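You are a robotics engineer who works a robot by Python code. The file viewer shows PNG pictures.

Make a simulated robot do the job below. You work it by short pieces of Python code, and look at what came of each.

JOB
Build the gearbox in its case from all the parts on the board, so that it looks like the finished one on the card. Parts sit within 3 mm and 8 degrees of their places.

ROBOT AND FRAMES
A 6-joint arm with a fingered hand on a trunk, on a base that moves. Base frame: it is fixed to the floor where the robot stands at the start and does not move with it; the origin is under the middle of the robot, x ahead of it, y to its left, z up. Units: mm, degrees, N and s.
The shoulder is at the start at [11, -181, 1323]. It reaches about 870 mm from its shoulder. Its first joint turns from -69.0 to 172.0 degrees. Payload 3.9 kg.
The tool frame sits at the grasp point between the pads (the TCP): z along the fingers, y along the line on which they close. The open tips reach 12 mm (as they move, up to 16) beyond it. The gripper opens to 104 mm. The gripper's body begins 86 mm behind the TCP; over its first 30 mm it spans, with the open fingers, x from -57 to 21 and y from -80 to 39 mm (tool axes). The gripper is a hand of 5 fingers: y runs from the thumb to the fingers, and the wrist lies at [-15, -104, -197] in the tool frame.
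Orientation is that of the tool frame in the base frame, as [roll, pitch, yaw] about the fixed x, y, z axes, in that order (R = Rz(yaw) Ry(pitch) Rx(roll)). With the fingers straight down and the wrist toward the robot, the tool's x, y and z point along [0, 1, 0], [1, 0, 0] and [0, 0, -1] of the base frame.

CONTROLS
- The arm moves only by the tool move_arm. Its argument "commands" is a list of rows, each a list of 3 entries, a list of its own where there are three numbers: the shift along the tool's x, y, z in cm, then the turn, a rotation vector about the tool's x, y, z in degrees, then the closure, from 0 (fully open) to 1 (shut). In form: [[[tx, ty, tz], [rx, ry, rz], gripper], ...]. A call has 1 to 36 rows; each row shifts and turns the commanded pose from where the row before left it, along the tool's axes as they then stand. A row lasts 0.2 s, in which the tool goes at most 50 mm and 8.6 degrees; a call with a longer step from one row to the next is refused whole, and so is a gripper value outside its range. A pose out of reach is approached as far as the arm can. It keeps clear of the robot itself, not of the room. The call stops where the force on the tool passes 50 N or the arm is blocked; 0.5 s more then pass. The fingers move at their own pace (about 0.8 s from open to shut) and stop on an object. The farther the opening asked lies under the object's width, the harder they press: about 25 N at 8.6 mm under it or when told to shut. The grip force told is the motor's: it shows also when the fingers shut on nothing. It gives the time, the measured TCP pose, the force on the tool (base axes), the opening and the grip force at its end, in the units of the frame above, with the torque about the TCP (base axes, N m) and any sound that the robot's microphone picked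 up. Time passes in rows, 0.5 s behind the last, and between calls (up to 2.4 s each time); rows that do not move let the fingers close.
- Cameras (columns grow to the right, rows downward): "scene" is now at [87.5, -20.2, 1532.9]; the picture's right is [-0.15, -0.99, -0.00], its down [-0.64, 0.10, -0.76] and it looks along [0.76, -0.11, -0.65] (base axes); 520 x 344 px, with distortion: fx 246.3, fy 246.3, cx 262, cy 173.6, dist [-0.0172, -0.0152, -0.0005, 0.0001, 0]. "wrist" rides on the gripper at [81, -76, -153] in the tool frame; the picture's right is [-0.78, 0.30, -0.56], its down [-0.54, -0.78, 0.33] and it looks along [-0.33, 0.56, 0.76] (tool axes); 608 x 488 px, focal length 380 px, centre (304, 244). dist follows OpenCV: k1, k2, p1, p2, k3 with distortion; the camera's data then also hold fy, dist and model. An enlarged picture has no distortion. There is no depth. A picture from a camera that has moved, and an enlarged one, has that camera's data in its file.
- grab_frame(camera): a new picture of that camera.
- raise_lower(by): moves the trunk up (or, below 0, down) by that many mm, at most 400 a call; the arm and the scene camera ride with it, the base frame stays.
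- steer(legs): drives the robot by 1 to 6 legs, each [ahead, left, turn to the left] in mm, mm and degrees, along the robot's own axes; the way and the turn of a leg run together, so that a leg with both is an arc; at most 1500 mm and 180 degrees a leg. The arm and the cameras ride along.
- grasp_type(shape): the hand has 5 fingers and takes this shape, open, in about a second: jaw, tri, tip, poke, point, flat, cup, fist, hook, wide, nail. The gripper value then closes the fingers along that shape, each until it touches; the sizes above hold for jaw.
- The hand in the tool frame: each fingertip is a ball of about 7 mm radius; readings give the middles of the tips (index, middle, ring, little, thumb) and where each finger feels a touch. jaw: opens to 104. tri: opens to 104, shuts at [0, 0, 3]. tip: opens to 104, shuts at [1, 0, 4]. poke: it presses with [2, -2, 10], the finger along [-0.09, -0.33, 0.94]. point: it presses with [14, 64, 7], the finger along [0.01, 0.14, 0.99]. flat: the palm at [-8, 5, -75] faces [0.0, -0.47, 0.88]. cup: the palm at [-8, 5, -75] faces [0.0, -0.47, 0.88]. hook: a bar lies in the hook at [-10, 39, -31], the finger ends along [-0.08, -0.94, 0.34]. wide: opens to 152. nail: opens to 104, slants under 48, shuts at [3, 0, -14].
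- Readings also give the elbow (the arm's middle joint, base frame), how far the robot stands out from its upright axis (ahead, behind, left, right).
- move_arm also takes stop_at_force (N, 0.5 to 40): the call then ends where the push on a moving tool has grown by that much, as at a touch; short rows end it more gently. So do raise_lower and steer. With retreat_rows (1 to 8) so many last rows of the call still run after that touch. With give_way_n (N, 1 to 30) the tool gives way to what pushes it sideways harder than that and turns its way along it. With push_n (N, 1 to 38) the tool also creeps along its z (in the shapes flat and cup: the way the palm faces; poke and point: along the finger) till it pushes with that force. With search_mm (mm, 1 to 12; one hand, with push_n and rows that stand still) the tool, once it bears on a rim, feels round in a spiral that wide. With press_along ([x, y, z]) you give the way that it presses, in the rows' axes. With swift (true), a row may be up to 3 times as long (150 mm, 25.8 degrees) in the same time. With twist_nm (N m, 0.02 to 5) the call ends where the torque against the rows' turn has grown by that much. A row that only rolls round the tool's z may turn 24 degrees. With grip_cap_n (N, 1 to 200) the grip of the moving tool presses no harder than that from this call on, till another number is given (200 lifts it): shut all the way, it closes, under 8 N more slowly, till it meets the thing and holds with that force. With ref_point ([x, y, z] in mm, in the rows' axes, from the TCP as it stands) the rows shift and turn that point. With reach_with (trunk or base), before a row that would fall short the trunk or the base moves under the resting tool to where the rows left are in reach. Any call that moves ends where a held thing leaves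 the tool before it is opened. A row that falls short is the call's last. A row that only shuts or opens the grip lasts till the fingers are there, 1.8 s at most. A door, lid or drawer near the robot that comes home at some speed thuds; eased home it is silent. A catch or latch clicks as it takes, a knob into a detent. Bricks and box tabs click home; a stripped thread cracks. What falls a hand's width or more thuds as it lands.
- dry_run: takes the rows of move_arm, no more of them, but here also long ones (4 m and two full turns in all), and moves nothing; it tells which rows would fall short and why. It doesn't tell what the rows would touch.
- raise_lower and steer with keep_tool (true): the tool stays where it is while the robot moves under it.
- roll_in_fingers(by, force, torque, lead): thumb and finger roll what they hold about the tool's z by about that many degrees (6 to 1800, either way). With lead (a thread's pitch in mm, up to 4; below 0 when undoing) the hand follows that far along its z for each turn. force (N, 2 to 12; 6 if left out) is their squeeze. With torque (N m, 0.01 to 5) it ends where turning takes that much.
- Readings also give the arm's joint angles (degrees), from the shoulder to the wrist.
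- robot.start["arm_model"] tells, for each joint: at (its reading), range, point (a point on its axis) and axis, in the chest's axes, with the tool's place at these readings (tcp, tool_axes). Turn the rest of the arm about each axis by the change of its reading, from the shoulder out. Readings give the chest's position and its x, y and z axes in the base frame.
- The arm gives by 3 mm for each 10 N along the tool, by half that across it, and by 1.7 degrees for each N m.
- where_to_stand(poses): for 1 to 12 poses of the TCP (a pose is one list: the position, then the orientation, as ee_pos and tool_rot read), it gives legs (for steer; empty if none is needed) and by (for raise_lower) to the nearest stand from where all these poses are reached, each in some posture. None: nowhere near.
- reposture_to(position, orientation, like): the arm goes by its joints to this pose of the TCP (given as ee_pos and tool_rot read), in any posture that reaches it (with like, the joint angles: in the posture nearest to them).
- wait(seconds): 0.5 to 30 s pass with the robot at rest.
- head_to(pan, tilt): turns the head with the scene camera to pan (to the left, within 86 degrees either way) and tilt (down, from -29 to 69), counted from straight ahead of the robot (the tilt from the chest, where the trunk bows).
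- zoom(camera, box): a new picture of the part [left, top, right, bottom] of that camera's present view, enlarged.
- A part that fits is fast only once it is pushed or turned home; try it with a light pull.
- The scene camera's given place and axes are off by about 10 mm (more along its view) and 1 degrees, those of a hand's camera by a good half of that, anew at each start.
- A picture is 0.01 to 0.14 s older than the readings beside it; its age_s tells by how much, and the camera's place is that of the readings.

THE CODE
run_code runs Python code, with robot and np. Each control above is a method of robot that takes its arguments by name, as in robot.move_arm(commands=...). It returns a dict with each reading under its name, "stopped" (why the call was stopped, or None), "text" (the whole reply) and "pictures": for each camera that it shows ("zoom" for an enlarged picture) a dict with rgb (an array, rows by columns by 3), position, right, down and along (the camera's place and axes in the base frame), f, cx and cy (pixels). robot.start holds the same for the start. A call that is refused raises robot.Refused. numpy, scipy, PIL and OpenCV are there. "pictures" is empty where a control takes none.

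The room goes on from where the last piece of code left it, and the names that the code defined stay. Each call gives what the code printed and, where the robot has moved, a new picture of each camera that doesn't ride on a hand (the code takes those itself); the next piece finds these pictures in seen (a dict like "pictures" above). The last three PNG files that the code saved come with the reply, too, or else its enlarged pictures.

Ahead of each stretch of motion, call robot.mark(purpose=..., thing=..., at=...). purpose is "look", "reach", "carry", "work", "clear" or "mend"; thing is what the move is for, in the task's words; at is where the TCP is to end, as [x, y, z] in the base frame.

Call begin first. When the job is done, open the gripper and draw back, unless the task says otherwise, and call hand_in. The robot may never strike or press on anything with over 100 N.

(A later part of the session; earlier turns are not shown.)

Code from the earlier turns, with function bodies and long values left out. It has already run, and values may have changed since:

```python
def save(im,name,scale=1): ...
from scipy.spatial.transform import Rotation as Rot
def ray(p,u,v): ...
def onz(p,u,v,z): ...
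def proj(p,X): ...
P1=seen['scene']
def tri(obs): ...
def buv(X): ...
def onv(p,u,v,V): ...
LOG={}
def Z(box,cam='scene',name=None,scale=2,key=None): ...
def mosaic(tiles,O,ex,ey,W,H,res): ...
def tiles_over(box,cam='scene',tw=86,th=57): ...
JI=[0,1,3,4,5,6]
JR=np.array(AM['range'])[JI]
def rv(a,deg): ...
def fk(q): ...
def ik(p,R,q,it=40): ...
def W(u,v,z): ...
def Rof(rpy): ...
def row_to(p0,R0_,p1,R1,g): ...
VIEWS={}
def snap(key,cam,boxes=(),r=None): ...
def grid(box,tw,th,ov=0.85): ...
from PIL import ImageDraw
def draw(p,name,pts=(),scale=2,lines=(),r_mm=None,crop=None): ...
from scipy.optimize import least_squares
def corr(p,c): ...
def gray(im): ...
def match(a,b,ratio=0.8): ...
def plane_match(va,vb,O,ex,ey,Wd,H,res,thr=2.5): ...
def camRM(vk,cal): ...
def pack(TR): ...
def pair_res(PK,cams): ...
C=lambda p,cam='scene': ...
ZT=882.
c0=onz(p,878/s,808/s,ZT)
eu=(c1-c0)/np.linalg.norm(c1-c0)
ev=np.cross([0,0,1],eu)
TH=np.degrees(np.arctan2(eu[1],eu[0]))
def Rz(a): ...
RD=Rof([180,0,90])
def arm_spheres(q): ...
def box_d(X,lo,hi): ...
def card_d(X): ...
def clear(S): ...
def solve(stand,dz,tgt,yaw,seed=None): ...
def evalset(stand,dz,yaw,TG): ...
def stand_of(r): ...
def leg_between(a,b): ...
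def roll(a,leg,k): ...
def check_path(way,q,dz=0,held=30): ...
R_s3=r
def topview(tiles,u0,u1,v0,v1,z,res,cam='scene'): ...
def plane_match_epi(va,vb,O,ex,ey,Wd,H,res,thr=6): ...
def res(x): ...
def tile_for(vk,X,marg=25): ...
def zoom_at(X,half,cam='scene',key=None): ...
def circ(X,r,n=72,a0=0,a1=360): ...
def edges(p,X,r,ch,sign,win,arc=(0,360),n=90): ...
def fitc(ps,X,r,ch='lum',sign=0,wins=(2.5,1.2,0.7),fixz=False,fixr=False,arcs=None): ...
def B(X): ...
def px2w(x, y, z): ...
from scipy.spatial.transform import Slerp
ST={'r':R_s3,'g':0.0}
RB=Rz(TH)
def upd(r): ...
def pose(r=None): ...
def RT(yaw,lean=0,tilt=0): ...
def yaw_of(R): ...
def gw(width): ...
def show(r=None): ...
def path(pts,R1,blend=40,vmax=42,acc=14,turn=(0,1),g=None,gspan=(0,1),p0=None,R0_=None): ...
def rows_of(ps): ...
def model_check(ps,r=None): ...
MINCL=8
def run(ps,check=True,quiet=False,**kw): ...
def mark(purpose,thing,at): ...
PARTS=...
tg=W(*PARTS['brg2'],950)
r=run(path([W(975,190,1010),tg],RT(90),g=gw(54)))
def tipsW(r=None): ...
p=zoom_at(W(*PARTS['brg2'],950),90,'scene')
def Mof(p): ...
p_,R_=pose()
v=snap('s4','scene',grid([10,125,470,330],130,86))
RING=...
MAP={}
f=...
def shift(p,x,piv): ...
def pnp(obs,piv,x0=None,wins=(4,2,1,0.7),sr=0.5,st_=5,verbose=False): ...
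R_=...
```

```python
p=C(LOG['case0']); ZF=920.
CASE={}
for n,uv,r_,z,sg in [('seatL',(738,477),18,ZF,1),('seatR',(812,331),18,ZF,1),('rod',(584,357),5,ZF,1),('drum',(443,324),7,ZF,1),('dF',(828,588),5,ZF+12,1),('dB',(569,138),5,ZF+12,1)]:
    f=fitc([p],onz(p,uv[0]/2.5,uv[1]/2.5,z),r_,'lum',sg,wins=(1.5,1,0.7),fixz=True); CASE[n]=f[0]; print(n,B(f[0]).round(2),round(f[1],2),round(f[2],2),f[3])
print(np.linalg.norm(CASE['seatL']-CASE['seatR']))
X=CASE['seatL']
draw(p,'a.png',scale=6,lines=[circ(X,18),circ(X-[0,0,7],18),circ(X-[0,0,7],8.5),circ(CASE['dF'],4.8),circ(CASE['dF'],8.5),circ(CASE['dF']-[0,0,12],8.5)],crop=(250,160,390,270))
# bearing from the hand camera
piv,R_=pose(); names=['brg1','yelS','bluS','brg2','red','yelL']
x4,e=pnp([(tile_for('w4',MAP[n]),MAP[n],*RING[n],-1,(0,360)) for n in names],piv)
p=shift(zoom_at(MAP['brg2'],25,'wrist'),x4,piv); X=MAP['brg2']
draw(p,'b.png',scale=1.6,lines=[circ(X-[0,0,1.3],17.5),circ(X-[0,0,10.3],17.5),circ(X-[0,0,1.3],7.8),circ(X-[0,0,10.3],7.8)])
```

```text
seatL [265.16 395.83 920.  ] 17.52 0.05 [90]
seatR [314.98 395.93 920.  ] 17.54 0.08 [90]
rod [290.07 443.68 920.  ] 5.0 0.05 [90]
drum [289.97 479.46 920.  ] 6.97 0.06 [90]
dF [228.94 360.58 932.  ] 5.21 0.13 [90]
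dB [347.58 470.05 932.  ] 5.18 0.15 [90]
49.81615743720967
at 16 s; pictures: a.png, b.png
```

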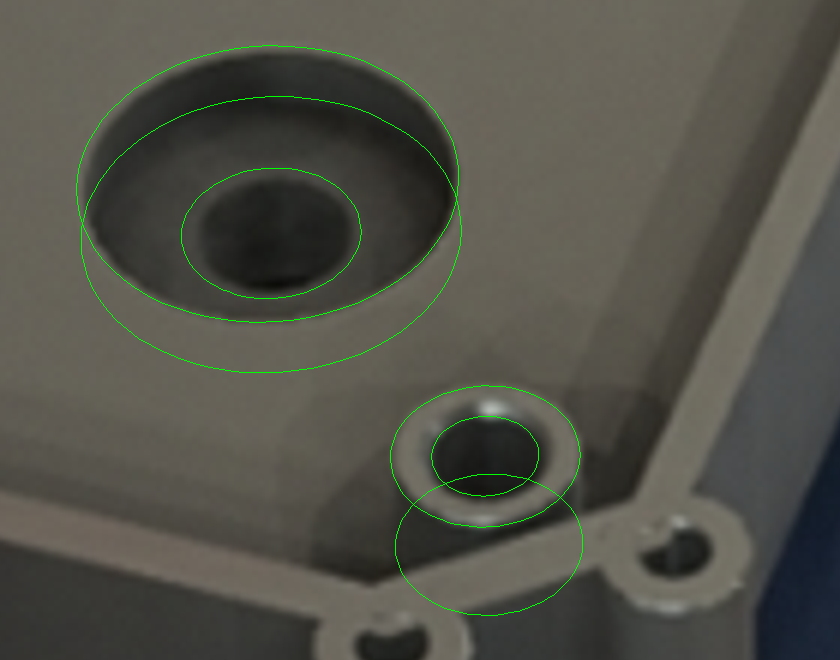

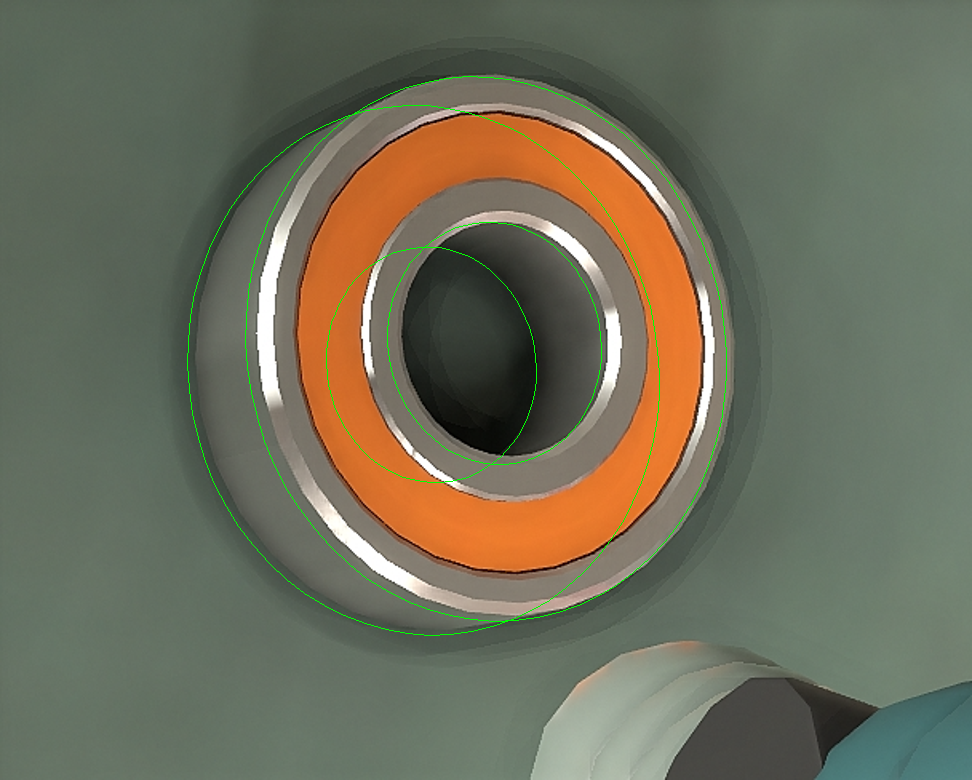

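```python
CT_p=np.array([78.2,-77.9,-149.3])
CT_R=Rot.from_matrix([pose(rr)[1].T@Mof(C(VIEWS[vk]['full'],'wrist')) for vk,rr in (('w3',R_s3),('w4',ST['r']))]+[Rof([-179.9,-0.15,90]).T@Mof(C(VIEWS['w0']['full'],'wrist'))]).mean().as_matrix()
def read_pose(r=None):
    r=r or ST['r']; return np.array(r['ee_pos'],float),Rof(r['tool_rot'])
ST['bias']=np.zeros(6)
def pose(r=None):
    p,R=read_pose(r); return p+ST['bias'][3:],Rot.from_rotvec(ST['bias'][:3],degrees=True).as_matrix()@R
def as_hand(z,tp=None):
    p,R=tp or pose(); q=dict(z); q['position']=p+R@CT_p; q['right'],q['down'],q['along']=(R@CT_R).T; return q
WC={'t':None}
def wz(X,half):
    """enlarged hand picture round X, posed by the present estimate of the tool"""
    g=as_hand(dict(f=379.8,cx=304.,cy=244.)); u,v=proj(g,X)[0]; H,Wd=488,608
    hp=half*g['f']/((X-g['position'])@g['along']); hh=min(max(hp,H/12),H/2); hw=hh*Wd/H
    u=np.clip(u,hw,Wd-hw); v=np.clip(v,hh,H-hh)
    return as_hand(Z([max(0,round(u-hw)),max(0,round(v-hh)),min(Wd,round(u+hw)),min(H,round(v+hh))],'wrist'))
def visible(X,r_):
    g=as_hand(dict(f=379.8,cx=304.,cy=244.))
    if (X-g['position'])@g['along']<60: return False
    uv=proj(g,circ(X,r_,24)); inside=(uv[:,0]>3)&(uv[:,0]<605)&(uv[:,1]>3)&(uv[:,1]<485)
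    free=(uv[:,0]<300)|(uv[:,1]<150)
    return (inside&free).mean()>0.55
def fix(feats,wins=(4,2,1,0.7),verbose=True,sr=0.3):
    """feats: (centre, radius, channel, sign, arc); updates the estimate of the true tool pose"""
    piv,_=pose(); obs=[(wz(X,r_*1.25+6),X,r_,ch,sg,arc) for X,r_,ch,sg,arc in feats]
    x,e=pnp(obs,piv,wins=wins,verbose=verbose,sr=sr); b=ST['bias']
    ST['bias']=np.r_[(Rot.from_rotvec(x[:3],degrees=True)*Rot.from_rotvec(b[:3],degrees=True)).as_rotvec(degrees=True),b[3:]+x[3:]]
    p,R=pose()
    if verbose: print('fix: true TCP',B(p).round(2),'yaw',round(yaw_of(R),2),'z-axis',(RB.T@R[:,2]).round(4),'bias',(RB.T@ST['bias'][3:]).round(1),(RB.T@ST['bias'][:3]).round(2),'res',round(e,2))
    return e
ONB=set(RING)
def board_feats(skip=()): return [(MAP[n],*RING[n],-1,(0,360)) for n in sorted(ONB) if n not in skip and visible(MAP[n],RING[n][0])]
fix(board_feats(('brg1',)))
R=RT(90); tg=MAP['brg2']+[0,0,2.6]-R@[-0.3,1.0,0]; print('target',B(tg).round(2))
p0,_=read_pose(); pt0,_=pose()
r=run(path([tg+[0,0,25],tg],R,vmax=20,acc=7,g=gw(48)))
print('commanded',(RB.T@(tg-pt0)).round(2),'read',(RB.T@(read_pose()[0]-p0)).round(2),r['fingertips'])
fix(board_feats(('brg1',))+[(MAP['brg2'],*RING['brg2'],-1,(0,360))])
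p=wz(MAP['brg2'],45); draw(p,'a.png',tipsW(),r_mm=7,lines=[circ(MAP['brg2'],14.75),circ(MAP['brg2']-[0,0,11],17.5)],scale=1.6)
```

```text
res [(60, 0.05), (60, 0.1), (39, 0.05), (39, 0.2), (60, 0.05)]
fix: true TCP [952.91 185.02 952.79] yaw 89.91 z-axis [ 0.0037 -0.001  -1.    ] bias [-0.2 -4.   0.7] [-0.06  0.09 -0.  ] res 0.05
target [954.7  184.99 904.1 ]
check {'card': 310, 'wall': 284, 'shelf': 321, 'brk': 809, 'ik': 0, 'lim': 24} 5 rows
t 18.2 TCP [952.4 182.9 901.6] yaw 89.9 z-axis [-0.005 -0.001 -1.   ] F [0.6 0.1 3.6] w 48.7 gf 0.0 stand [ 795.9 -290.6  102.5] q [1.0, 2.0, 114.0, -6.0, -78.0, 12.0]
     {'touch': [[12.6, 33.6, 11.8], [-13.3, 30.6, 11.8], None, None, None], "joints allow a turn about the tool's z of": [0.0, -110.0]}
commanded [ 1.790e+00 -3.000e-02 -4.869e+01] read [ -0.53  -2.07 -51.2 ] [[9.3, 32.5, 4.0], [-9.0, 31.7, 3.7], [-24.9, -7.1, -56.1], [-36.9, -8.1, -61.8], [-0.4, -32.4, 2.2]]
   res [(47, 0.05), (37, 0.14), (60, 0.05), (60, 0.1)]
fix: true TCP [954.26 184.17 902.85] yaw 89.94 z-axis [-0.0023  0.     -1.    ] bias [ 1.7 -2.7  1.9] [-0.   -0.07  0.03] res 0.05
at 18 s; pictures: scene, a.png
```

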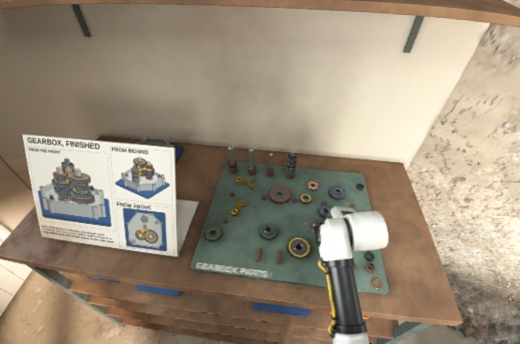

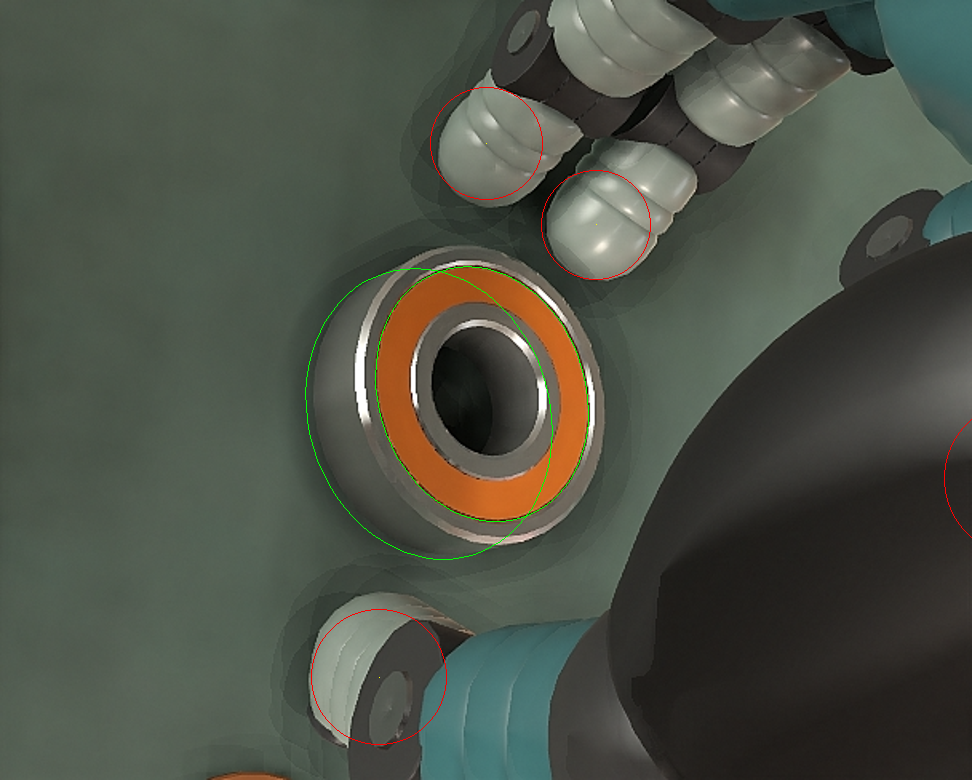

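```python
p0,_=read_pose(); pt0,_=pose(); t2=tg+[0,0,0.8]
r=run([(t2,R,gw(44)),(t2,R,gw(38)),(t2,R,gw(22))],grip_cap_n=15)
print('commanded',(RB.T@(t2-pt0)).round(2),'read',(RB.T@(read_pose()[0]-p0)).round(2),r['fingertips'])
fix(board_feats(('brg1','brg2')))
def held(r_,ch,guess_tool,sign=-1,arc=(0,360),tilt=True,wins=(3,1.5,0.7),verbose=True):
    """centre (tool frame) and normal of a ring of known radius on the held part"""
    p,R=pose(); X=p+R@np.array(guess_tool,float); q=wz(X,r_*1.2+6); o=q['position']; x=np.r_[X,0,0]
    for win in wins:
        nrm=np.r_[x[3:5],1]; nrm/=np.linalg.norm(nrm); Rn=Rot.align_vectors([[0,0,1]],[nrm])[0].as_matrix()
        qq=dict(q); qq['position']=Rn@(o-x[:3])+x[:3]
        for k in('right','down','along'): qq[k]=Rn@q[k]
        D=(edges(qq,x[:3],r_,ch,sign,min(win,0.45*r_),arc,n=120)-qq['position'])@Rn
        def f(y):
            n_=np.r_[y[3:5],1]; P_=o+D*(((y[:3]-o)@n_)/(D@n_))[:,None]
            return np.r_[np.linalg.norm(P_-y[:3],axis=1)-r_,y[3:5]*(1 if tilt else 1000)]
        so_=least_squares(f,x,loss='cauchy',f_scale=max(0.1,win/6)); x=so_.x
    c=R.T@(x[:3]-p); n_=RB.T@np.r_[x[3:5],1]
    if verbose: print('held: tool',c.round(2),'bench',B(x[:3]).round(2),'lean deg (u,v)',np.degrees(n_[:2]).round(1),'res',np.median(np.abs(so_.fun)).round(2),len(D))
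    return c,x,q
c,x,q=held(14.75,'orange',[0,1,2.6]); c,x,q=held(14.75,'orange',[0,1,2.6],tilt=False)
p=wz(MAP['brg2'],40); draw(p,'a.png',tipsW(),r_mm=7,lines=[circ(x[:3],14.75)],scale=1.3)
```

```text
check {'card': 310, 'wall': 284, 'shelf': 351, 'brk': 820, 'ik': 0, 'lim': 26} 3 rows
t 19.1 TCP [957.5 186.8 905. ] yaw 89.9 z-axis [-0.002 -0.002 -1.   ] F [-0.1  0.6  2.5] w 33.7 gf 14.8 stand [ 795.9 -290.6  102.5] q [1.0, 2.0, 114.0, -6.0, -79.0, 12.0]
    stopped in row 2: the held thing left the tool; the commanded pose is now the measured one {'touch': [[7.6, 19.9, 4.1], [-7.3, 17.8, 2.8], None, None, [0.2, -13.3, 2.6]], "joints allow a turn about the tool's z of": [0.0, -110.0], 'stopped in row 2': 'the held thing left the tool; the commanded pose is now the measured one'}
commanded [0.44 0.82 2.05] read [3.25 2.58 2.2 ] [[9.0, 23.6, 4.1], [-8.6, 22.7, 2.6], [-24.5, -6.4, -60.7], [-35.6, -7.3, -67.1], [-0.2, -18.4, 2.4]]
   res [(49, 0.05), (35, 0.05), (60, 0.05)]
fix: true TCP [956.08 185.6  904.22] yaw 89.96 z-axis [-0.0025 -0.003  -1.    ] bias [ 0.3 -3.9  1.1] [-0.07 -0.06  0.05] res 0.05
held: tool [0.39 4.15 3.89] bench [955.68 189.74 900.32] lean deg (u,v) [-0.2 -0.2] res 0.02 116
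held: tool [0.51 4.02 3.65] bench [955.56 189.61 900.57] lean deg (u,v) [-0. -0.] res 0.02 115
at 19 s; pictures: scene, a.png
```

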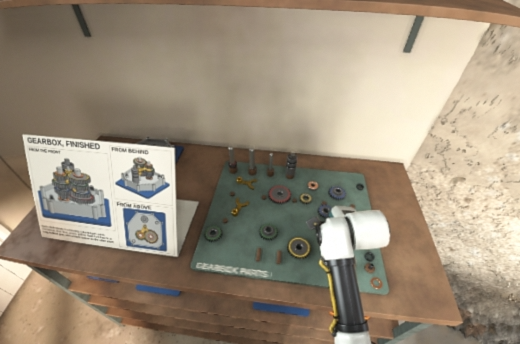

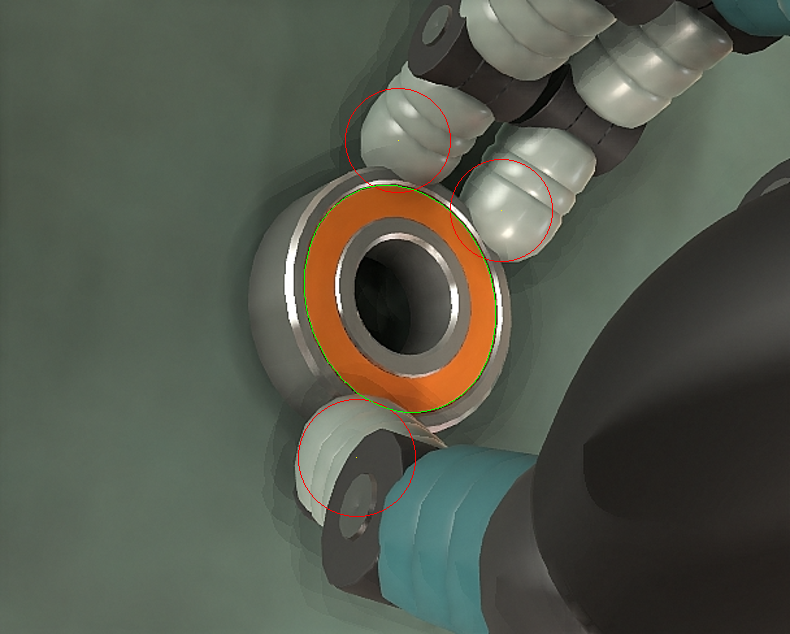

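```python
ST['g']=gw(22)
def carry_q(a,l,z,ry):
    return ik(np.array([a,l,z])-[-28,-4.5,1320.6],Rz(ry)@RD,[0,10,120,0,-80,10])
END=(-375,205,33)
for a,l,z in [(400,-130,1050),(400,-180,1000),(420,-150,980),(430,-120,1000),(450,-150,1000),(450,-100,1030)]:
    q,e,_=carry_q(a,l,z,-10)
    print((a,l,z),q.round(),round(e,1),check_path([stand_of(ST['r']),(-260,-350,62),END],q)[1])
q,e,_=carry_q(430,-150,1000,-10)
for mid in [(-260,-350,62),(-220,-380,70),(-300,-320,55),(-240,-360,80)]:
    print(mid,check_path([stand_of(ST['r']),mid,END],q))
```

```text
(400, -130, 1050) [ 15. -23. 130. -45. -96. -19.] 141.0 {'card': -35, 'wall': 210, 'shelf': 113, 'brk': 230, 'base': 7, 'basewall': 63, 'top': 105, 'shafts': 184, 'vmin': -508}
(400, -180, 1000) [  6. -23. 129. -25. -94.  -7.] 0.1 {'card': -27, 'wall': 207, 'shelf': 161, 'brk': 250, 'base': 7, 'basewall': 63, 'top': 30, 'shafts': 159, 'vmin': -508}
(420, -150, 980) [  6. -23. 122. -30. -87.  -6.] 43.3 {'card': -35, 'wall': 188, 'shelf': 181, 'brk': 235, 'base': 7, 'basewall': 63, 'top': 11, 'shafts': 138, 'vmin': -508}
(430, -120, 1000) [ 10. -23. 120. -38. -87.  -9.] 107.1 {'card': -35, 'wall': 183, 'shelf': 164, 'brk': 216, 'base': 7, 'basewall': 63, 'top': 39, 'shafts': 130, 'vmin': -508}
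(450, -150, 1000) [ 13. -23. 118. -29. -90.  -4.] 23.7 {'card': -34, 'wall': 164, 'shelf': 156, 'brk': 201, 'base': 7, 'basewall': 63, 'top': 30, 'shafts': 111, 'vmin': -508}
(450, -100, 1030) [ 16. -23. 117. -43. -89.  -9.] 138.3 {'card': -41, 'wall': 167, 'shelf': 133, 'brk': 186, 'base': 7, 'basewall': 63, 'top': 74, 'shafts': 123, 'vmin': -508}
(-260, -350, 62) ([[-205.4, 1060.2, -40.51], [335.1, 464.7, -29.0]], {'card': -33, 'wall': 181, 'shelf': 159, 'brk': 219, 'base': 7, 'basewall': 63, 'top': 31, 'shafts': 129, 'vmin': -508})
(-220, -380, 70) ([[-157.7, 1021.6, -32.51], [367.7, 494.0, -37.0]], {'card': -38, 'wall': 181, 'shelf': 159, 'brk': 219, 'base': 7, 'basewall': 63, 'top': 31, 'shafts': 129, 'vmin': -498})
(-300, -320, 55) ([[-249.6, 1100.4, -47.51], [312.7, 432.4, -22.0]], {'card': -37, 'wall': 181, 'shelf': 159, 'brk': 219, 'base': 7, 'basewall': 63, 'top': 31, 'shafts': 129, 'vmin': -519})
(-240, -360, 80) ([[-47.0, 1043.9, -22.51], [408.0, 436.6, -47.0]], {'card': -19, 'wall': 181, 'shelf': 159, 'brk': 219, 'base': 7, 'basewall': 63, 'top': 31, 'shafts': 129, 'vmin': -443})
at 19 s; pictures: none, as the robot has not moved
```

```python
def overlay_arm(p,r,name,scale=2,f=None):
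    S=(f or arm_spheres)(np.array(r['joint angles'])[JI]); Rc=np.array(r['chest axes']).T; cp=np.array(r['chest position'])
    t=fk(np.array(r['joint angles'])[JI])[0]; d=np.array(r['ee_pos'])-(Rc@t+cp)
    im=draw(p,None,scale=scale); D=ImageDraw.Draw(im)
    for s_ in S:
        X=Rc@s_[:3]+cp+d; a=X-p['position']; L=np.linalg.norm(a); a/=L
        if a@p['along']<0.3: continue
        b=np.cross(a,[0,0,1.]); b/=np.linalg.norm(b); c=np.cross(a,b); an=np.linspace(0,2*np.pi,40)
        uv=proj(p,X+s_[3]*L/np.sqrt(L*L-s_[3]**2)*(np.cos(an)[:,None]*b+np.sin(an)[:,None]*c))*scale
        D.line([tuple(x) for x in uv],fill=(255,0,0))
    if name: im.save(name)
    print(d.round(1)); return im
p=C(Z([270,180,450,344])); overlay_arm(p,ST['r'],'a.png',1.6)
r1=dict(robot.start); r1['joint angles']=[-3.4,72.1,0,122.5,52.9,-64.9,34.4]
im=overlay_arm(C(P1),r1,None,4); im.crop((560,400,1700,900)).save('b.png')
```

```text
[ 4.9  0.5 -1.6]
[ 0.1 -5.6 -0.9]
at 19 s; pictures: a.png, b.png
```

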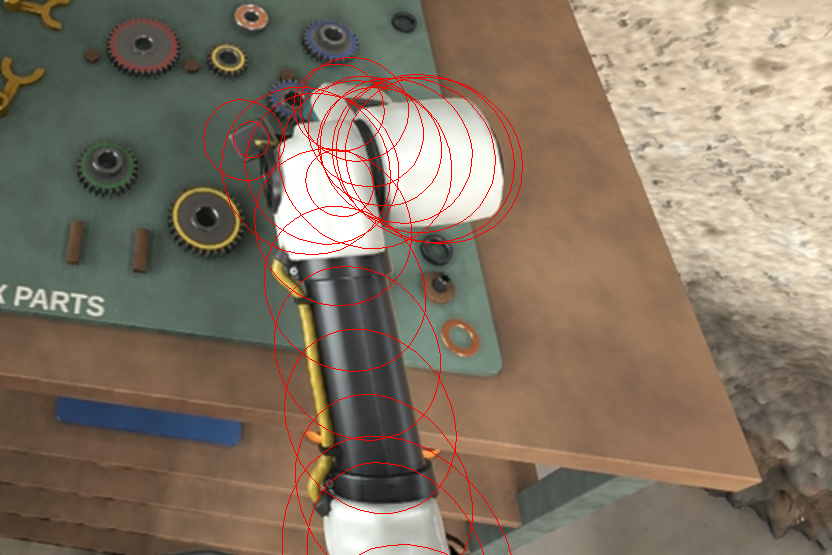

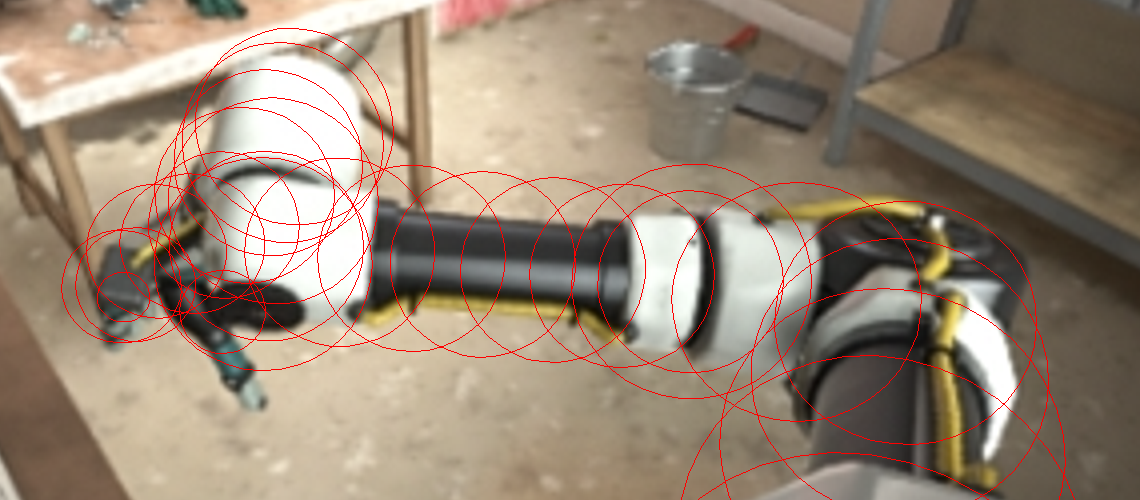

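```python
HANDW={'w':40}
def arm_spheres(q):
    t,R,P,A=fk(q)
    fa=-A[3] if (P[4]-P[3])@A[3]<0 else A[3]
    j5=P[3]+fa*((P[4]-P[3])@fa); a5=(P[4]-j5)/np.linalg.norm(P[4]-j5); a6=(P[5]-P[4])/np.linalg.norm(P[5]-P[4])
    S=[]
    def seg(a,b,r,n): 
        for k in np.linspace(0,1,n): S.append(np.r_[a+(b-a)*k,r])
    seg(P[1],P[2],50,6); seg(P[2],P[3],48,3); seg(P[3],j5,36,8); seg(j5,P[4],43,3); seg(P[4],P[5],42,3)
    w=HANDW['w']/2
    for x,y,z,r_ in [(-15,-50,-125,40),(-15,-20,-100,40),(-15,10,-85,40),(81,-76,-153,14),(86,-84,-164,22),(0,-45,-70,22),(2,40,-60,18),(-18,40,-60,18),(-40,30,-55,18),(7,w+26,-25,11),(-9,w+26,-25,11),(0,-w-18,-30,13),(0,w+7,3,12),(0,-w-7,3,9)]:
        S.append(np.r_[t+R@[x,y,z],r_])
    return np.array(S)
def eval_way(stand,dz,way,seed=[0,40,125,20,-75,20]):
    worst={}; q=seed
    for a,b in zip(way,way[1:]):
        a=np.array(a,float);b=np.array(b,float)
        for k in np.linspace(0,1,max(2,int(np.linalg.norm(b[:3]-a[:3])/40)+2)):
            x=a+(b-a)*k; o=solve(stand,dz,x[:3],x[3],q)
            if o is None: return None
            q=o[0]; c=dict(o[1]); c['lim']=np.minimum(q-JR[:,0],JR[:,1]-q).min()
            for kk,y in c.items(): worst[kk]=min(worst.get(kk,1e9),round(y))
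    return worst
def carry_b(stand,c): 
    d=Rz(stand[2])@[c[0],c[1],0]; return (stand[0]+d[0],stand[1]+d[1],c[2],stand[2]+c[3])
out=[]
for stand in [(-370,215,30),(-390,215,30),(-390,215,38),(-370,215,38),(-350,200,30),(-400,190,35)]:
  for dz in (0,32):
    for via in [[(10,120,1000,30),(20,310,1020,30)],[(10,120,960,40),(30,320,1000,35)],[(0,150,1040,45),(30,330,1040,35)],[(20,100,1000,60),(40,330,1030,45)],[(10,150,1040,20),(20,300,1040,20)]]:
        wv=eval_way(stand,dz,[carry_b(stand,(230,-420,1020,0))]+via+[(200,390,1030,25),(315,396,1030,25),(315,396,925,25)])
        if wv: out.append((min(wv['card'],wv['wall'],wv['brk'],wv['lim']*5),stand,dz,via,wv))
out.sort(key=lambda x:-x[0])
for o in out[:10]: print(o)
print(len(out))
```

```text
0
at 19 s; pictures: none, as the robot has not moved
```

```python
stand=(-385,215,35)
print(carry_b(stand,(230,-420,1020,0)), carry_q(230,-420,1020,0)[:2])
for z in (960,1040,1120,1210):
  for yaw in (-20,0,20,45):
    row=[]
    for u,v in [(40,0),(20,100),(20,200),(20,280),(60,340),(130,370),(200,390)]:
        o=solve(stand,0,(u,v,z),yaw,[0,0,125,-20,-85,20])
        row.append('    --   ' if o is None else '%3d/%3d  '%(min(o[1].values()),np.minimum(o[0]-JR[:,0],JR[:,1]-o[0]).min()))
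    print(z,'%4d'%yaw,''.join(row))
```

```text
(np.float64(44.307073453907435), np.float64(2.878721759364055), 1020, 35) (array([-22.63820977,  69.94614333, 144.        ,  73.02820524,
       -66.52209481,  22.3867895 ]), np.float64(250.86018338819895))
960  -20     --    43/  3      --       --       --    50/  0   30/  7  
960    0     --       --    37/  5      --       --    74/  1   54/  9  
960   20     --       --    33/  4      --       --    75/  6   74/ 13  
960   45     --       --    32/  1   36/ 10   62/  6   32/ 14   39/ 20  
1040  -20     --       --       --       --       --       --    30/  6  
1040    0     --       --    30/  2      --       --    74/  0   54/  8  
1040   20     --       --       --       --       --    78/  4   83/ 12  
1040   45     --       --       --    49/  2   62/  4   55/ 13   72/ 19  
1120  -20     --       --       --       --       --       --    -1/  6  
1120    0     --       --       --       --       --       --    22/  8  
1120   20     --       --       --       --       --    40/  3   40/ 12  
1120   45     --       --       --       --       --    35/  1   35/ 10  
1210  -20     --       --       --       --       --       --   -43/  3  
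1210    0     --       --       --       --       --   -43/  0  -43/  4  
1210   20     --       --       --       --       --       --   -43/  3  
1210   45     --       --       --       --       --       --   -43/  0
at 19 s; pictures: none, as the robot has not moved
```

```python
a=np.array([-354.17,150.16,22.61])
for kt,ks in ((1,1),(1.032,1),(1.032,1.03)):
    x=a.copy()
    for leg in [[-119.7,-432.2,7.39],[438.2,-1053.0,70.0]]: x=roll(x,[leg[0]*ks,leg[1]*ks,leg[2]*kt],1)
    print(kt,ks,x.round(1))
from scipy.optimize import minimize
def path_clear(way,S0,n=14,dz=0):
    way=[np.array(w,float) for w in way]; out=[];Ltot=0
    for a,b in zip(way,way[1:]):
        leg=leg_between(a,b); Ltot+=np.hypot(np.hypot(leg[0],leg[1]),np.radians(leg[2])*400)
        st=np.array([roll(a,leg,k) for k in np.linspace(0,1,n)]); h=np.radians(st[:,2])[:,None]
        P=S0[:,:3]+[-28,-4.5,1320.6+dz]
        X=np.stack([st[:,:1]+np.cos(h)*P[:,0]-np.sin(h)*P[:,1],st[:,1:2]+np.sin(h)*P[:,0]+np.cos(h)*P[:,1],np.broadcast_to(P[:,2],(n,len(P)))],2).reshape(-1,3); Rr=np.tile(S0[:,3],n)
        m=lambda d:(d-Rr).reshape(n,-1).min(1)
        out.append(np.stack([m(card_d(X)),m(552-X[:,1]),m(box_d(X,np.array([120,520,1270]),np.array([160,560,1420]))),m(box_d(X,np.array([-20,350,1400]),np.array([1300,560,1700]))),
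             box_d(np.c_[st[:,:2],np.zeros(n)],np.array([0,0,-1]),np.array([1250,550,1]))-284,552-284-st[:,1],m(box_d(X,np.array([600,395,0]),np.array([845,430,1010])))],1))
    return out,Ltot
NAMES=['card','wall','brk','shelf','base','basewall','shafts']
ENDS=(-380,200,35); FRONT=(800,-345,100)
for cp_ in [(590,-205,1060,-10),(540,-195,1060,-10),(490,-190,1060,-5)]:
    q,e,_=carry_q(*cp_); S0=arm_spheres(q)
    def cost(x):
        o,L=path_clear([FRONT,x[:3],x[3:6],ENDS],S0)
        need=[np.linspace(50,90,14),np.full(14,75),np.linspace(70,40,14)]
        return L+sum((np.maximum(nd[:,None]-oo,0)**2).sum() for oo,nd in zip(o,need))*0.3
    best=min((minimize(cost,x0,method='Powell',options=dict(maxfev=2500)) for x0 in ([100,-450,50,-450,-200,70],[-200,-450,40,-550,0,50])),key=lambda s:s.fun)
    o,L=path_clear([FRONT,best.x[:3],best.x[3:],ENDS],S0)
    print(cp_,q.round(),round(e),np.round(carry_b(ENDS,cp_)),best.x.round(),round(L),round(best.fun)); print([dict(zip(NAMES,oo.min(0).round().astype(int).tolist())) for oo in o])
```

```text
1 1 [ 800. -335.  100.]
1.032 1 [ 797.2 -309.4  102.5]
1.032 1.03 [ 831.7 -323.1  102.5]
(590, -205, 1060, -10) [ 38.  -7.  92. -12. -93.   8.] 0 [ 221.  370. 1060.   25.] [-582. -163.   40. -602.  -32.   49.] 2001 2003
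[{'card': 66, 'wall': 223, 'brk': 455, 'shelf': 189, 'base': 61, 'basewall': 431, 'shafts': 107}, {'card': 74, 'wall': 231, 'brk': 283, 'shelf': 192, 'base': 313, 'basewall': 300, 'shafts': 610}, {'card': 53, 'wall': 117, 'brk': 95, 'shelf': 103, 'base': 96, 'basewall': 68, 'shafts': 331}]
(540, -195, 1060, -10) [ 31. -10. 104. -16. -98.   5.] 0 [ 174.  350. 1060.   25.] [-461. -268.   53. -518.  -95.   58.] 1889 1891
[{'card': 67, 'wall': 273, 'brk': 455, 'shelf': 231, 'base': 61, 'basewall': 536, 'shafts': 145}, {'card': 74, 'wall': 242, 'brk': 296, 'shelf': 207, 'base': 236, 'basewall': 363, 'shafts': 614}, {'card': 49, 'wall': 138, 'brk': 126, 'shelf': 103, 'base': 96, 'basewall': 68, 'shafts': 378}]
(490, -190, 1060, -5) [  25.  -12.  116.  -15. -104.   -2.] 0 [ 130.  325. 1060.   30.] [-228. -435.   77. -448. -109.   69.] 1847 1862
[{'card': 67, 'wall': 322, 'brk': 483, 'shelf': 265, 'base': 61, 'basewall': 613, 'shafts': 189}, {'card': 73, 'wall': 218, 'brk': 293, 'shelf': 204, 'base': 155, 'basewall': 377, 'shafts': 605}, {'card': 35, 'wall': 172, 'brk': 177, 'shelf': 103, 'base': 96, 'basewall': 68, 'shafts': 424}]
at 19 s; pictures: none, as the robot has not moved
```

```python
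CARRY=(540,-195,1060,-10)
def carry_pose(c=None):
    c=c or CARRY; u,v,z,yaw=carry_b(stand_of(ST['r']),c); return W(u,v,z),RT(yaw)
mark('carry','first bearing to its seat',W(265,396,930))
p0,_=pose(); cpw,Rc_=carry_pose()
r=run(path([p0+[0,0,70],cpw],Rc_,turn=(0.2,1)))
ONB.discard('brg2')
print(r['fingertips'])
c,x,q=held(14.68,'orange',[0.5,4,2.8]); c,x,q=held(14.68,'orange',[0.5,4,2.8],tilt=False)
def plan_drive(goal,mid0,q=None,end_need=40,first_long=True):
    st=stand_of(ST['r']); q=np.array(ST['r']['joint angles'])[JI] if q is None else q; S0=arm_spheres(q)
    o0,_=path_clear([st,st+[0.01,0,0]],S0,n=2); start=o0[0][0]; og,_=path_clear([goal,np.array(goal)+[0.01,0,0]],S0,n=2); fin=og[0][0]
    k=np.linspace(0,1,14)[:,None]
    def cost(x):
        o,L=path_clear([st,x,goal],S0); L1=np.linalg.norm(x[:2]-st[:2]); L2=np.linalg.norm(x[:2]-np.array(goal[:2]))
        n1=np.minimum(40+0.045*L1*k,start+0.25*L1*k); n2=np.minimum(40+0.045*L2*k,fin+0.12*L2*(1-k))
        return L+0.3*((np.maximum(n1-o[0],0)**2).sum()+(np.maximum(n2-o[1],0)**2).sum())+0.02*np.maximum(L2-450,0)**2
    s_=minimize(cost,mid0,method='Powell',options=dict(maxfev=1500)); o,L=path_clear([st,s_.x,goal],S0)
    print('mid',s_.x.round(),'length',round(L),[dict(zip(NAMES,oo.min(0).round().astype(int).tolist())) for oo in o])
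    return s_.x
mid=plan_drive(ENDS,[-520,-130,57]); print(leg_between(stand_of(ST['r']),mid))
```

```text
check {'card': 240, 'wall': 215, 'shelf': 183, 'brk': 688, 'ik': 0, 'lim': 14} 8 rows
t 22.1 TCP [ 868.2  280.3 1058.6] yaw 92.3 z-axis [ 0.001  0.004 -1.   ] F [ 1.  -0.5  0.3] w 20.5 gf 0.1 stand [ 795.9 -290.6  102.5] q [32.0, -10.0, 103.0, -16.0, -97.0, 5.0]
    stopped in row 8: the held thing left the tool; the commanded pose is now the measured one {"joints allow a turn about the tool's z of": [10.0, -80.0], 'heard': 'thud', 'stopped in row 8': 'the held thing left the tool; the commanded pose is now the measured one'}
[[8.1, 18.2, 3.8], [-8.0, 17.3, 3.9], [-25.2, -6.5, -56.0], [-36.2, -8.1, -61.7], [0.0, -18.6, 3.3]]
held: tool [1.69 1.82 0.75] bench [ 866.49  282.09 1057.88] lean deg (u,v) [-20.8   2.1] res 0.24 74
held: tool [ 5.66 -1.13 -7.77] bench [ 862.63  278.95 1066.38] lean deg (u,v) [0. 0.] res 0.22 67
mid [-845.  154.   23.] length 2403 [{'card': 45, 'wall': 208, 'brk': 451, 'shelf': 179, 'base': 7, 'basewall': 114, 'shafts': 85}, {'card': 36, 'wall': 133, 'brk': 120, 'shelf': 104, 'base': 96, 'basewall': 68, 'shafts': 372}]
[-388.3, 1804.1, -79.66]
at 22 s; pictures: scene, 224_zoom.png, 225_zoom.png
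```

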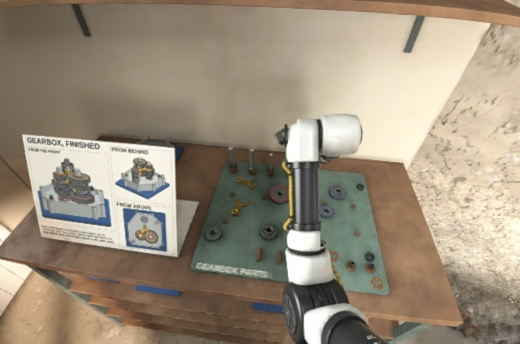

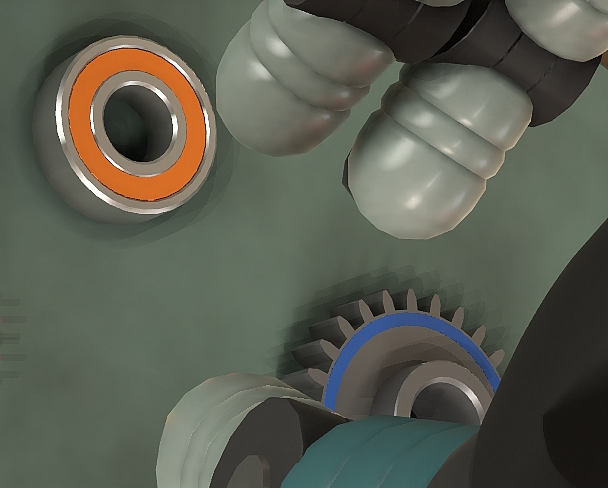

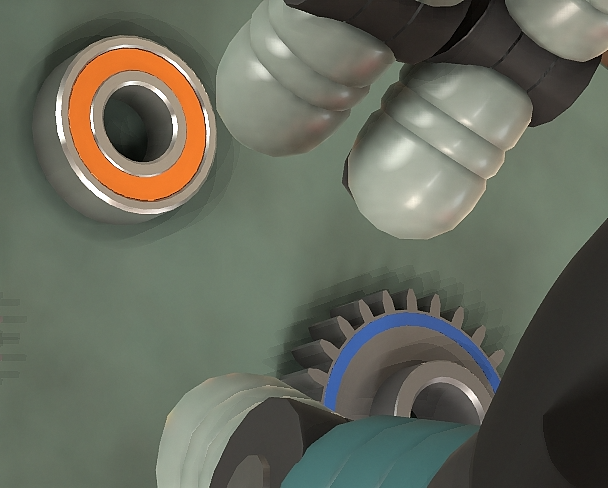

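```python
TB5=tiles_over([180,140,395,300])
M=topview(TB5,560,1130,20,620,ZT+12,1.7); save(M,'a.png')
g=robot.grab_frame(camera='wrist')['pictures']['wrist']; save(g['rgb'],'b.png',1.5)
```

```text
at 22 s; pictures: a.png, b.png
```

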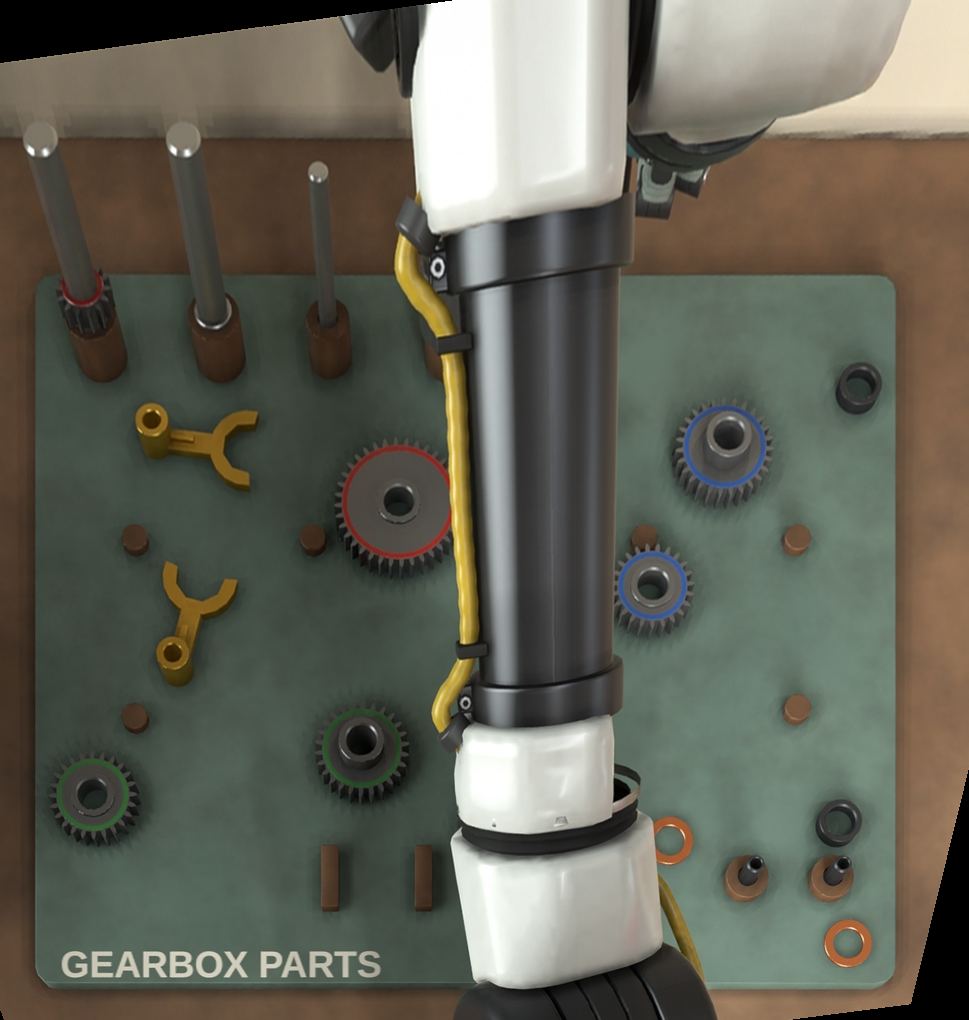

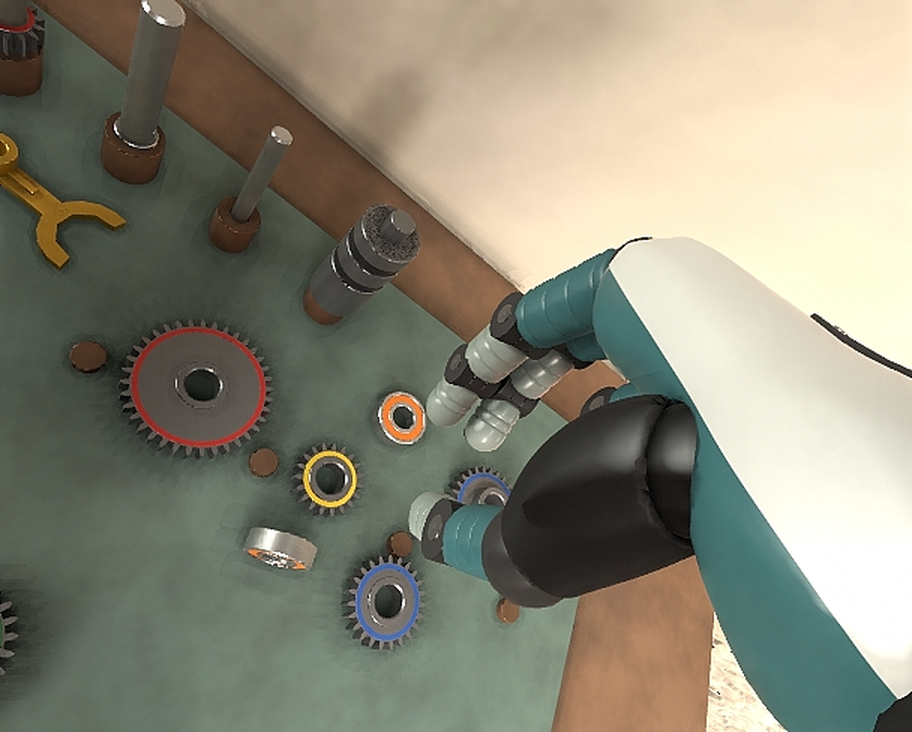

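```python
ST['bias']=np.r_[0,0,0,RB@[0.5,-3.5,1]]
fix([(MAP[n],*RING[n],-1,(0,360)) for n in ('red','yelS','bluS','brg1')])
g=as_hand(dict(f=379.8,cx=304.,cy=244.)); Xb=onz(g,281/1.5,549/1.5,908); print(B(Xb))
q=wz(Xb,30); LOG['fallen']=q
def vcirc(X,axis_yaw,r_,off):
    a=RB@Rz(axis_yaw)@[1,0,0]; b=np.cross([0,0,1.],a); an=np.linspace(0,2*np.pi,72)
    return X+a*off+r_*(np.cos(an)[:,None]*b+np.sin(an)[:,None]*np.array([0,0,1.]))
draw(q,'a.png',pts=[Xb],scale=1.6)
print(B(q['position']))
```

```text
res [(60, 0.07), (60, 0.05), (60, 0.09), (60, 0.36)]
fix: true TCP [ 869.87  280.48 1057.57] yaw 92.23 z-axis [-0.0012  0.0025 -1.    ] bias [ 1.9 -3.7  0.1] [-0.15  0.05  0.02] res 0.1
[871.75522978 265.2598902  908.        ]
[ 794.92760194  199.2159589  1206.75151186]
at 22 s; pictures: a.png
```

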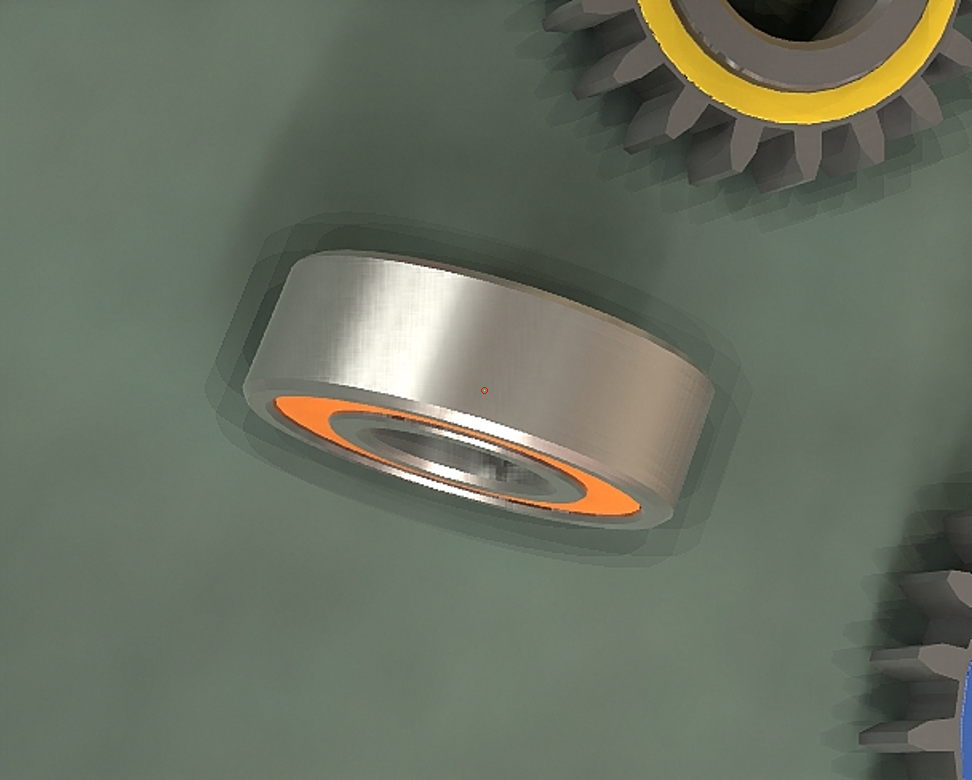

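```python
a=onz(q,275/1.6,403/1.6,907.8); b=onz(q,640/1.6,510/1.6,907.8); d=B(b)-B(a); FALL_AX=np.degrees(np.arctan2(d[1],d[0]))+90
FALL=(a+b)/2+RB@Rz(FALL_AX)@[5.5,0,0]; print('standing',B(FALL).round(1),FALL_AX,np.linalg.norm(d))
f=fitc([wz(MAP['brg1'],24)],MAP['brg1'],14.7,'orange',-1,fixz=True); print(B(f[0]),f[1:]); MAP['brg1']=f[0]
R=RT(92,tilt=-1.5); print('thumb side is lower by',-(R@[0,-20,0])[2]+(R@[0,20,0])[2])
tg=MAP['brg1']+[0,0,1.5]-R@[0,2.5,0]
mark('reach','other bearing',tg)
r=run(path([tg+[0,0,70],tg+[0,0,12]],R,g=gw(47),gspan=(0,0.6),vmax=35,acc=10))
fix([(MAP[n],*RING[n],-1,(0,360)) for n in ('red','brg1') if visible(MAP[n],RING[n][0])]+[(MAP['brg1'],*RING['brg1'],-1,(0,360))])
print(r['fingertips'],'to go',(RB.T@(tg-pose()[0])).round(2))
g=as_hand(robot.grab_frame(camera='wrist')['pictures']['wrist']); draw(g,'a.png',tipsW(),r_mm=7,lines=[circ(MAP[n],RING[n][0]) for n in ('red','brg1','yelS')],scale=1.5)
```

```text
standing [871.7 265.5 907.8] 101.0755041962889 30.74246482203858
[902.85760764 371.51788098 901.50000013] (np.float64(14.698486843015393), 0.0012903066932743457, [90])
thumb side is lower by 1.0470779323149308
check {'card': 239, 'wall': 126, 'shelf': 183, 'brk': 687, 'ik': 0, 'lim': 15} 8 rows
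t 24.1 TCP [904.7 368.4 916.3] yaw 92.1 z-axis [-0.002  0.025 -1.   ] F [0.7 0.2 0.6] w 44.4 gf 0.1 stand [ 795.9 -290.6  102.5] q [33.0, -0.0, 72.0, -7.0, -66.0, 11.0]
     {"joints allow a turn about the tool's z of": [80.0, -80.0]}
   res [(60, 0.0), (60, 0.03)]
fix: true TCP [902.23 367.67 918.41] yaw 92.12 z-axis [-0.0033  0.0242 -0.9997] bias [-0.5 -4.5  2.2] [-0.21  0.13  0.02] res 0.0
[[9.0, 31.0, 4.5], [-8.5, 30.0, 3.8], [-25.2, -6.5, -56.0], [-36.2, -8.1, -61.7], [0.1, -30.9, 3.5]] to go [  0.72   1.35 -15.47]
at 24 s; pictures: scene, a.png
```

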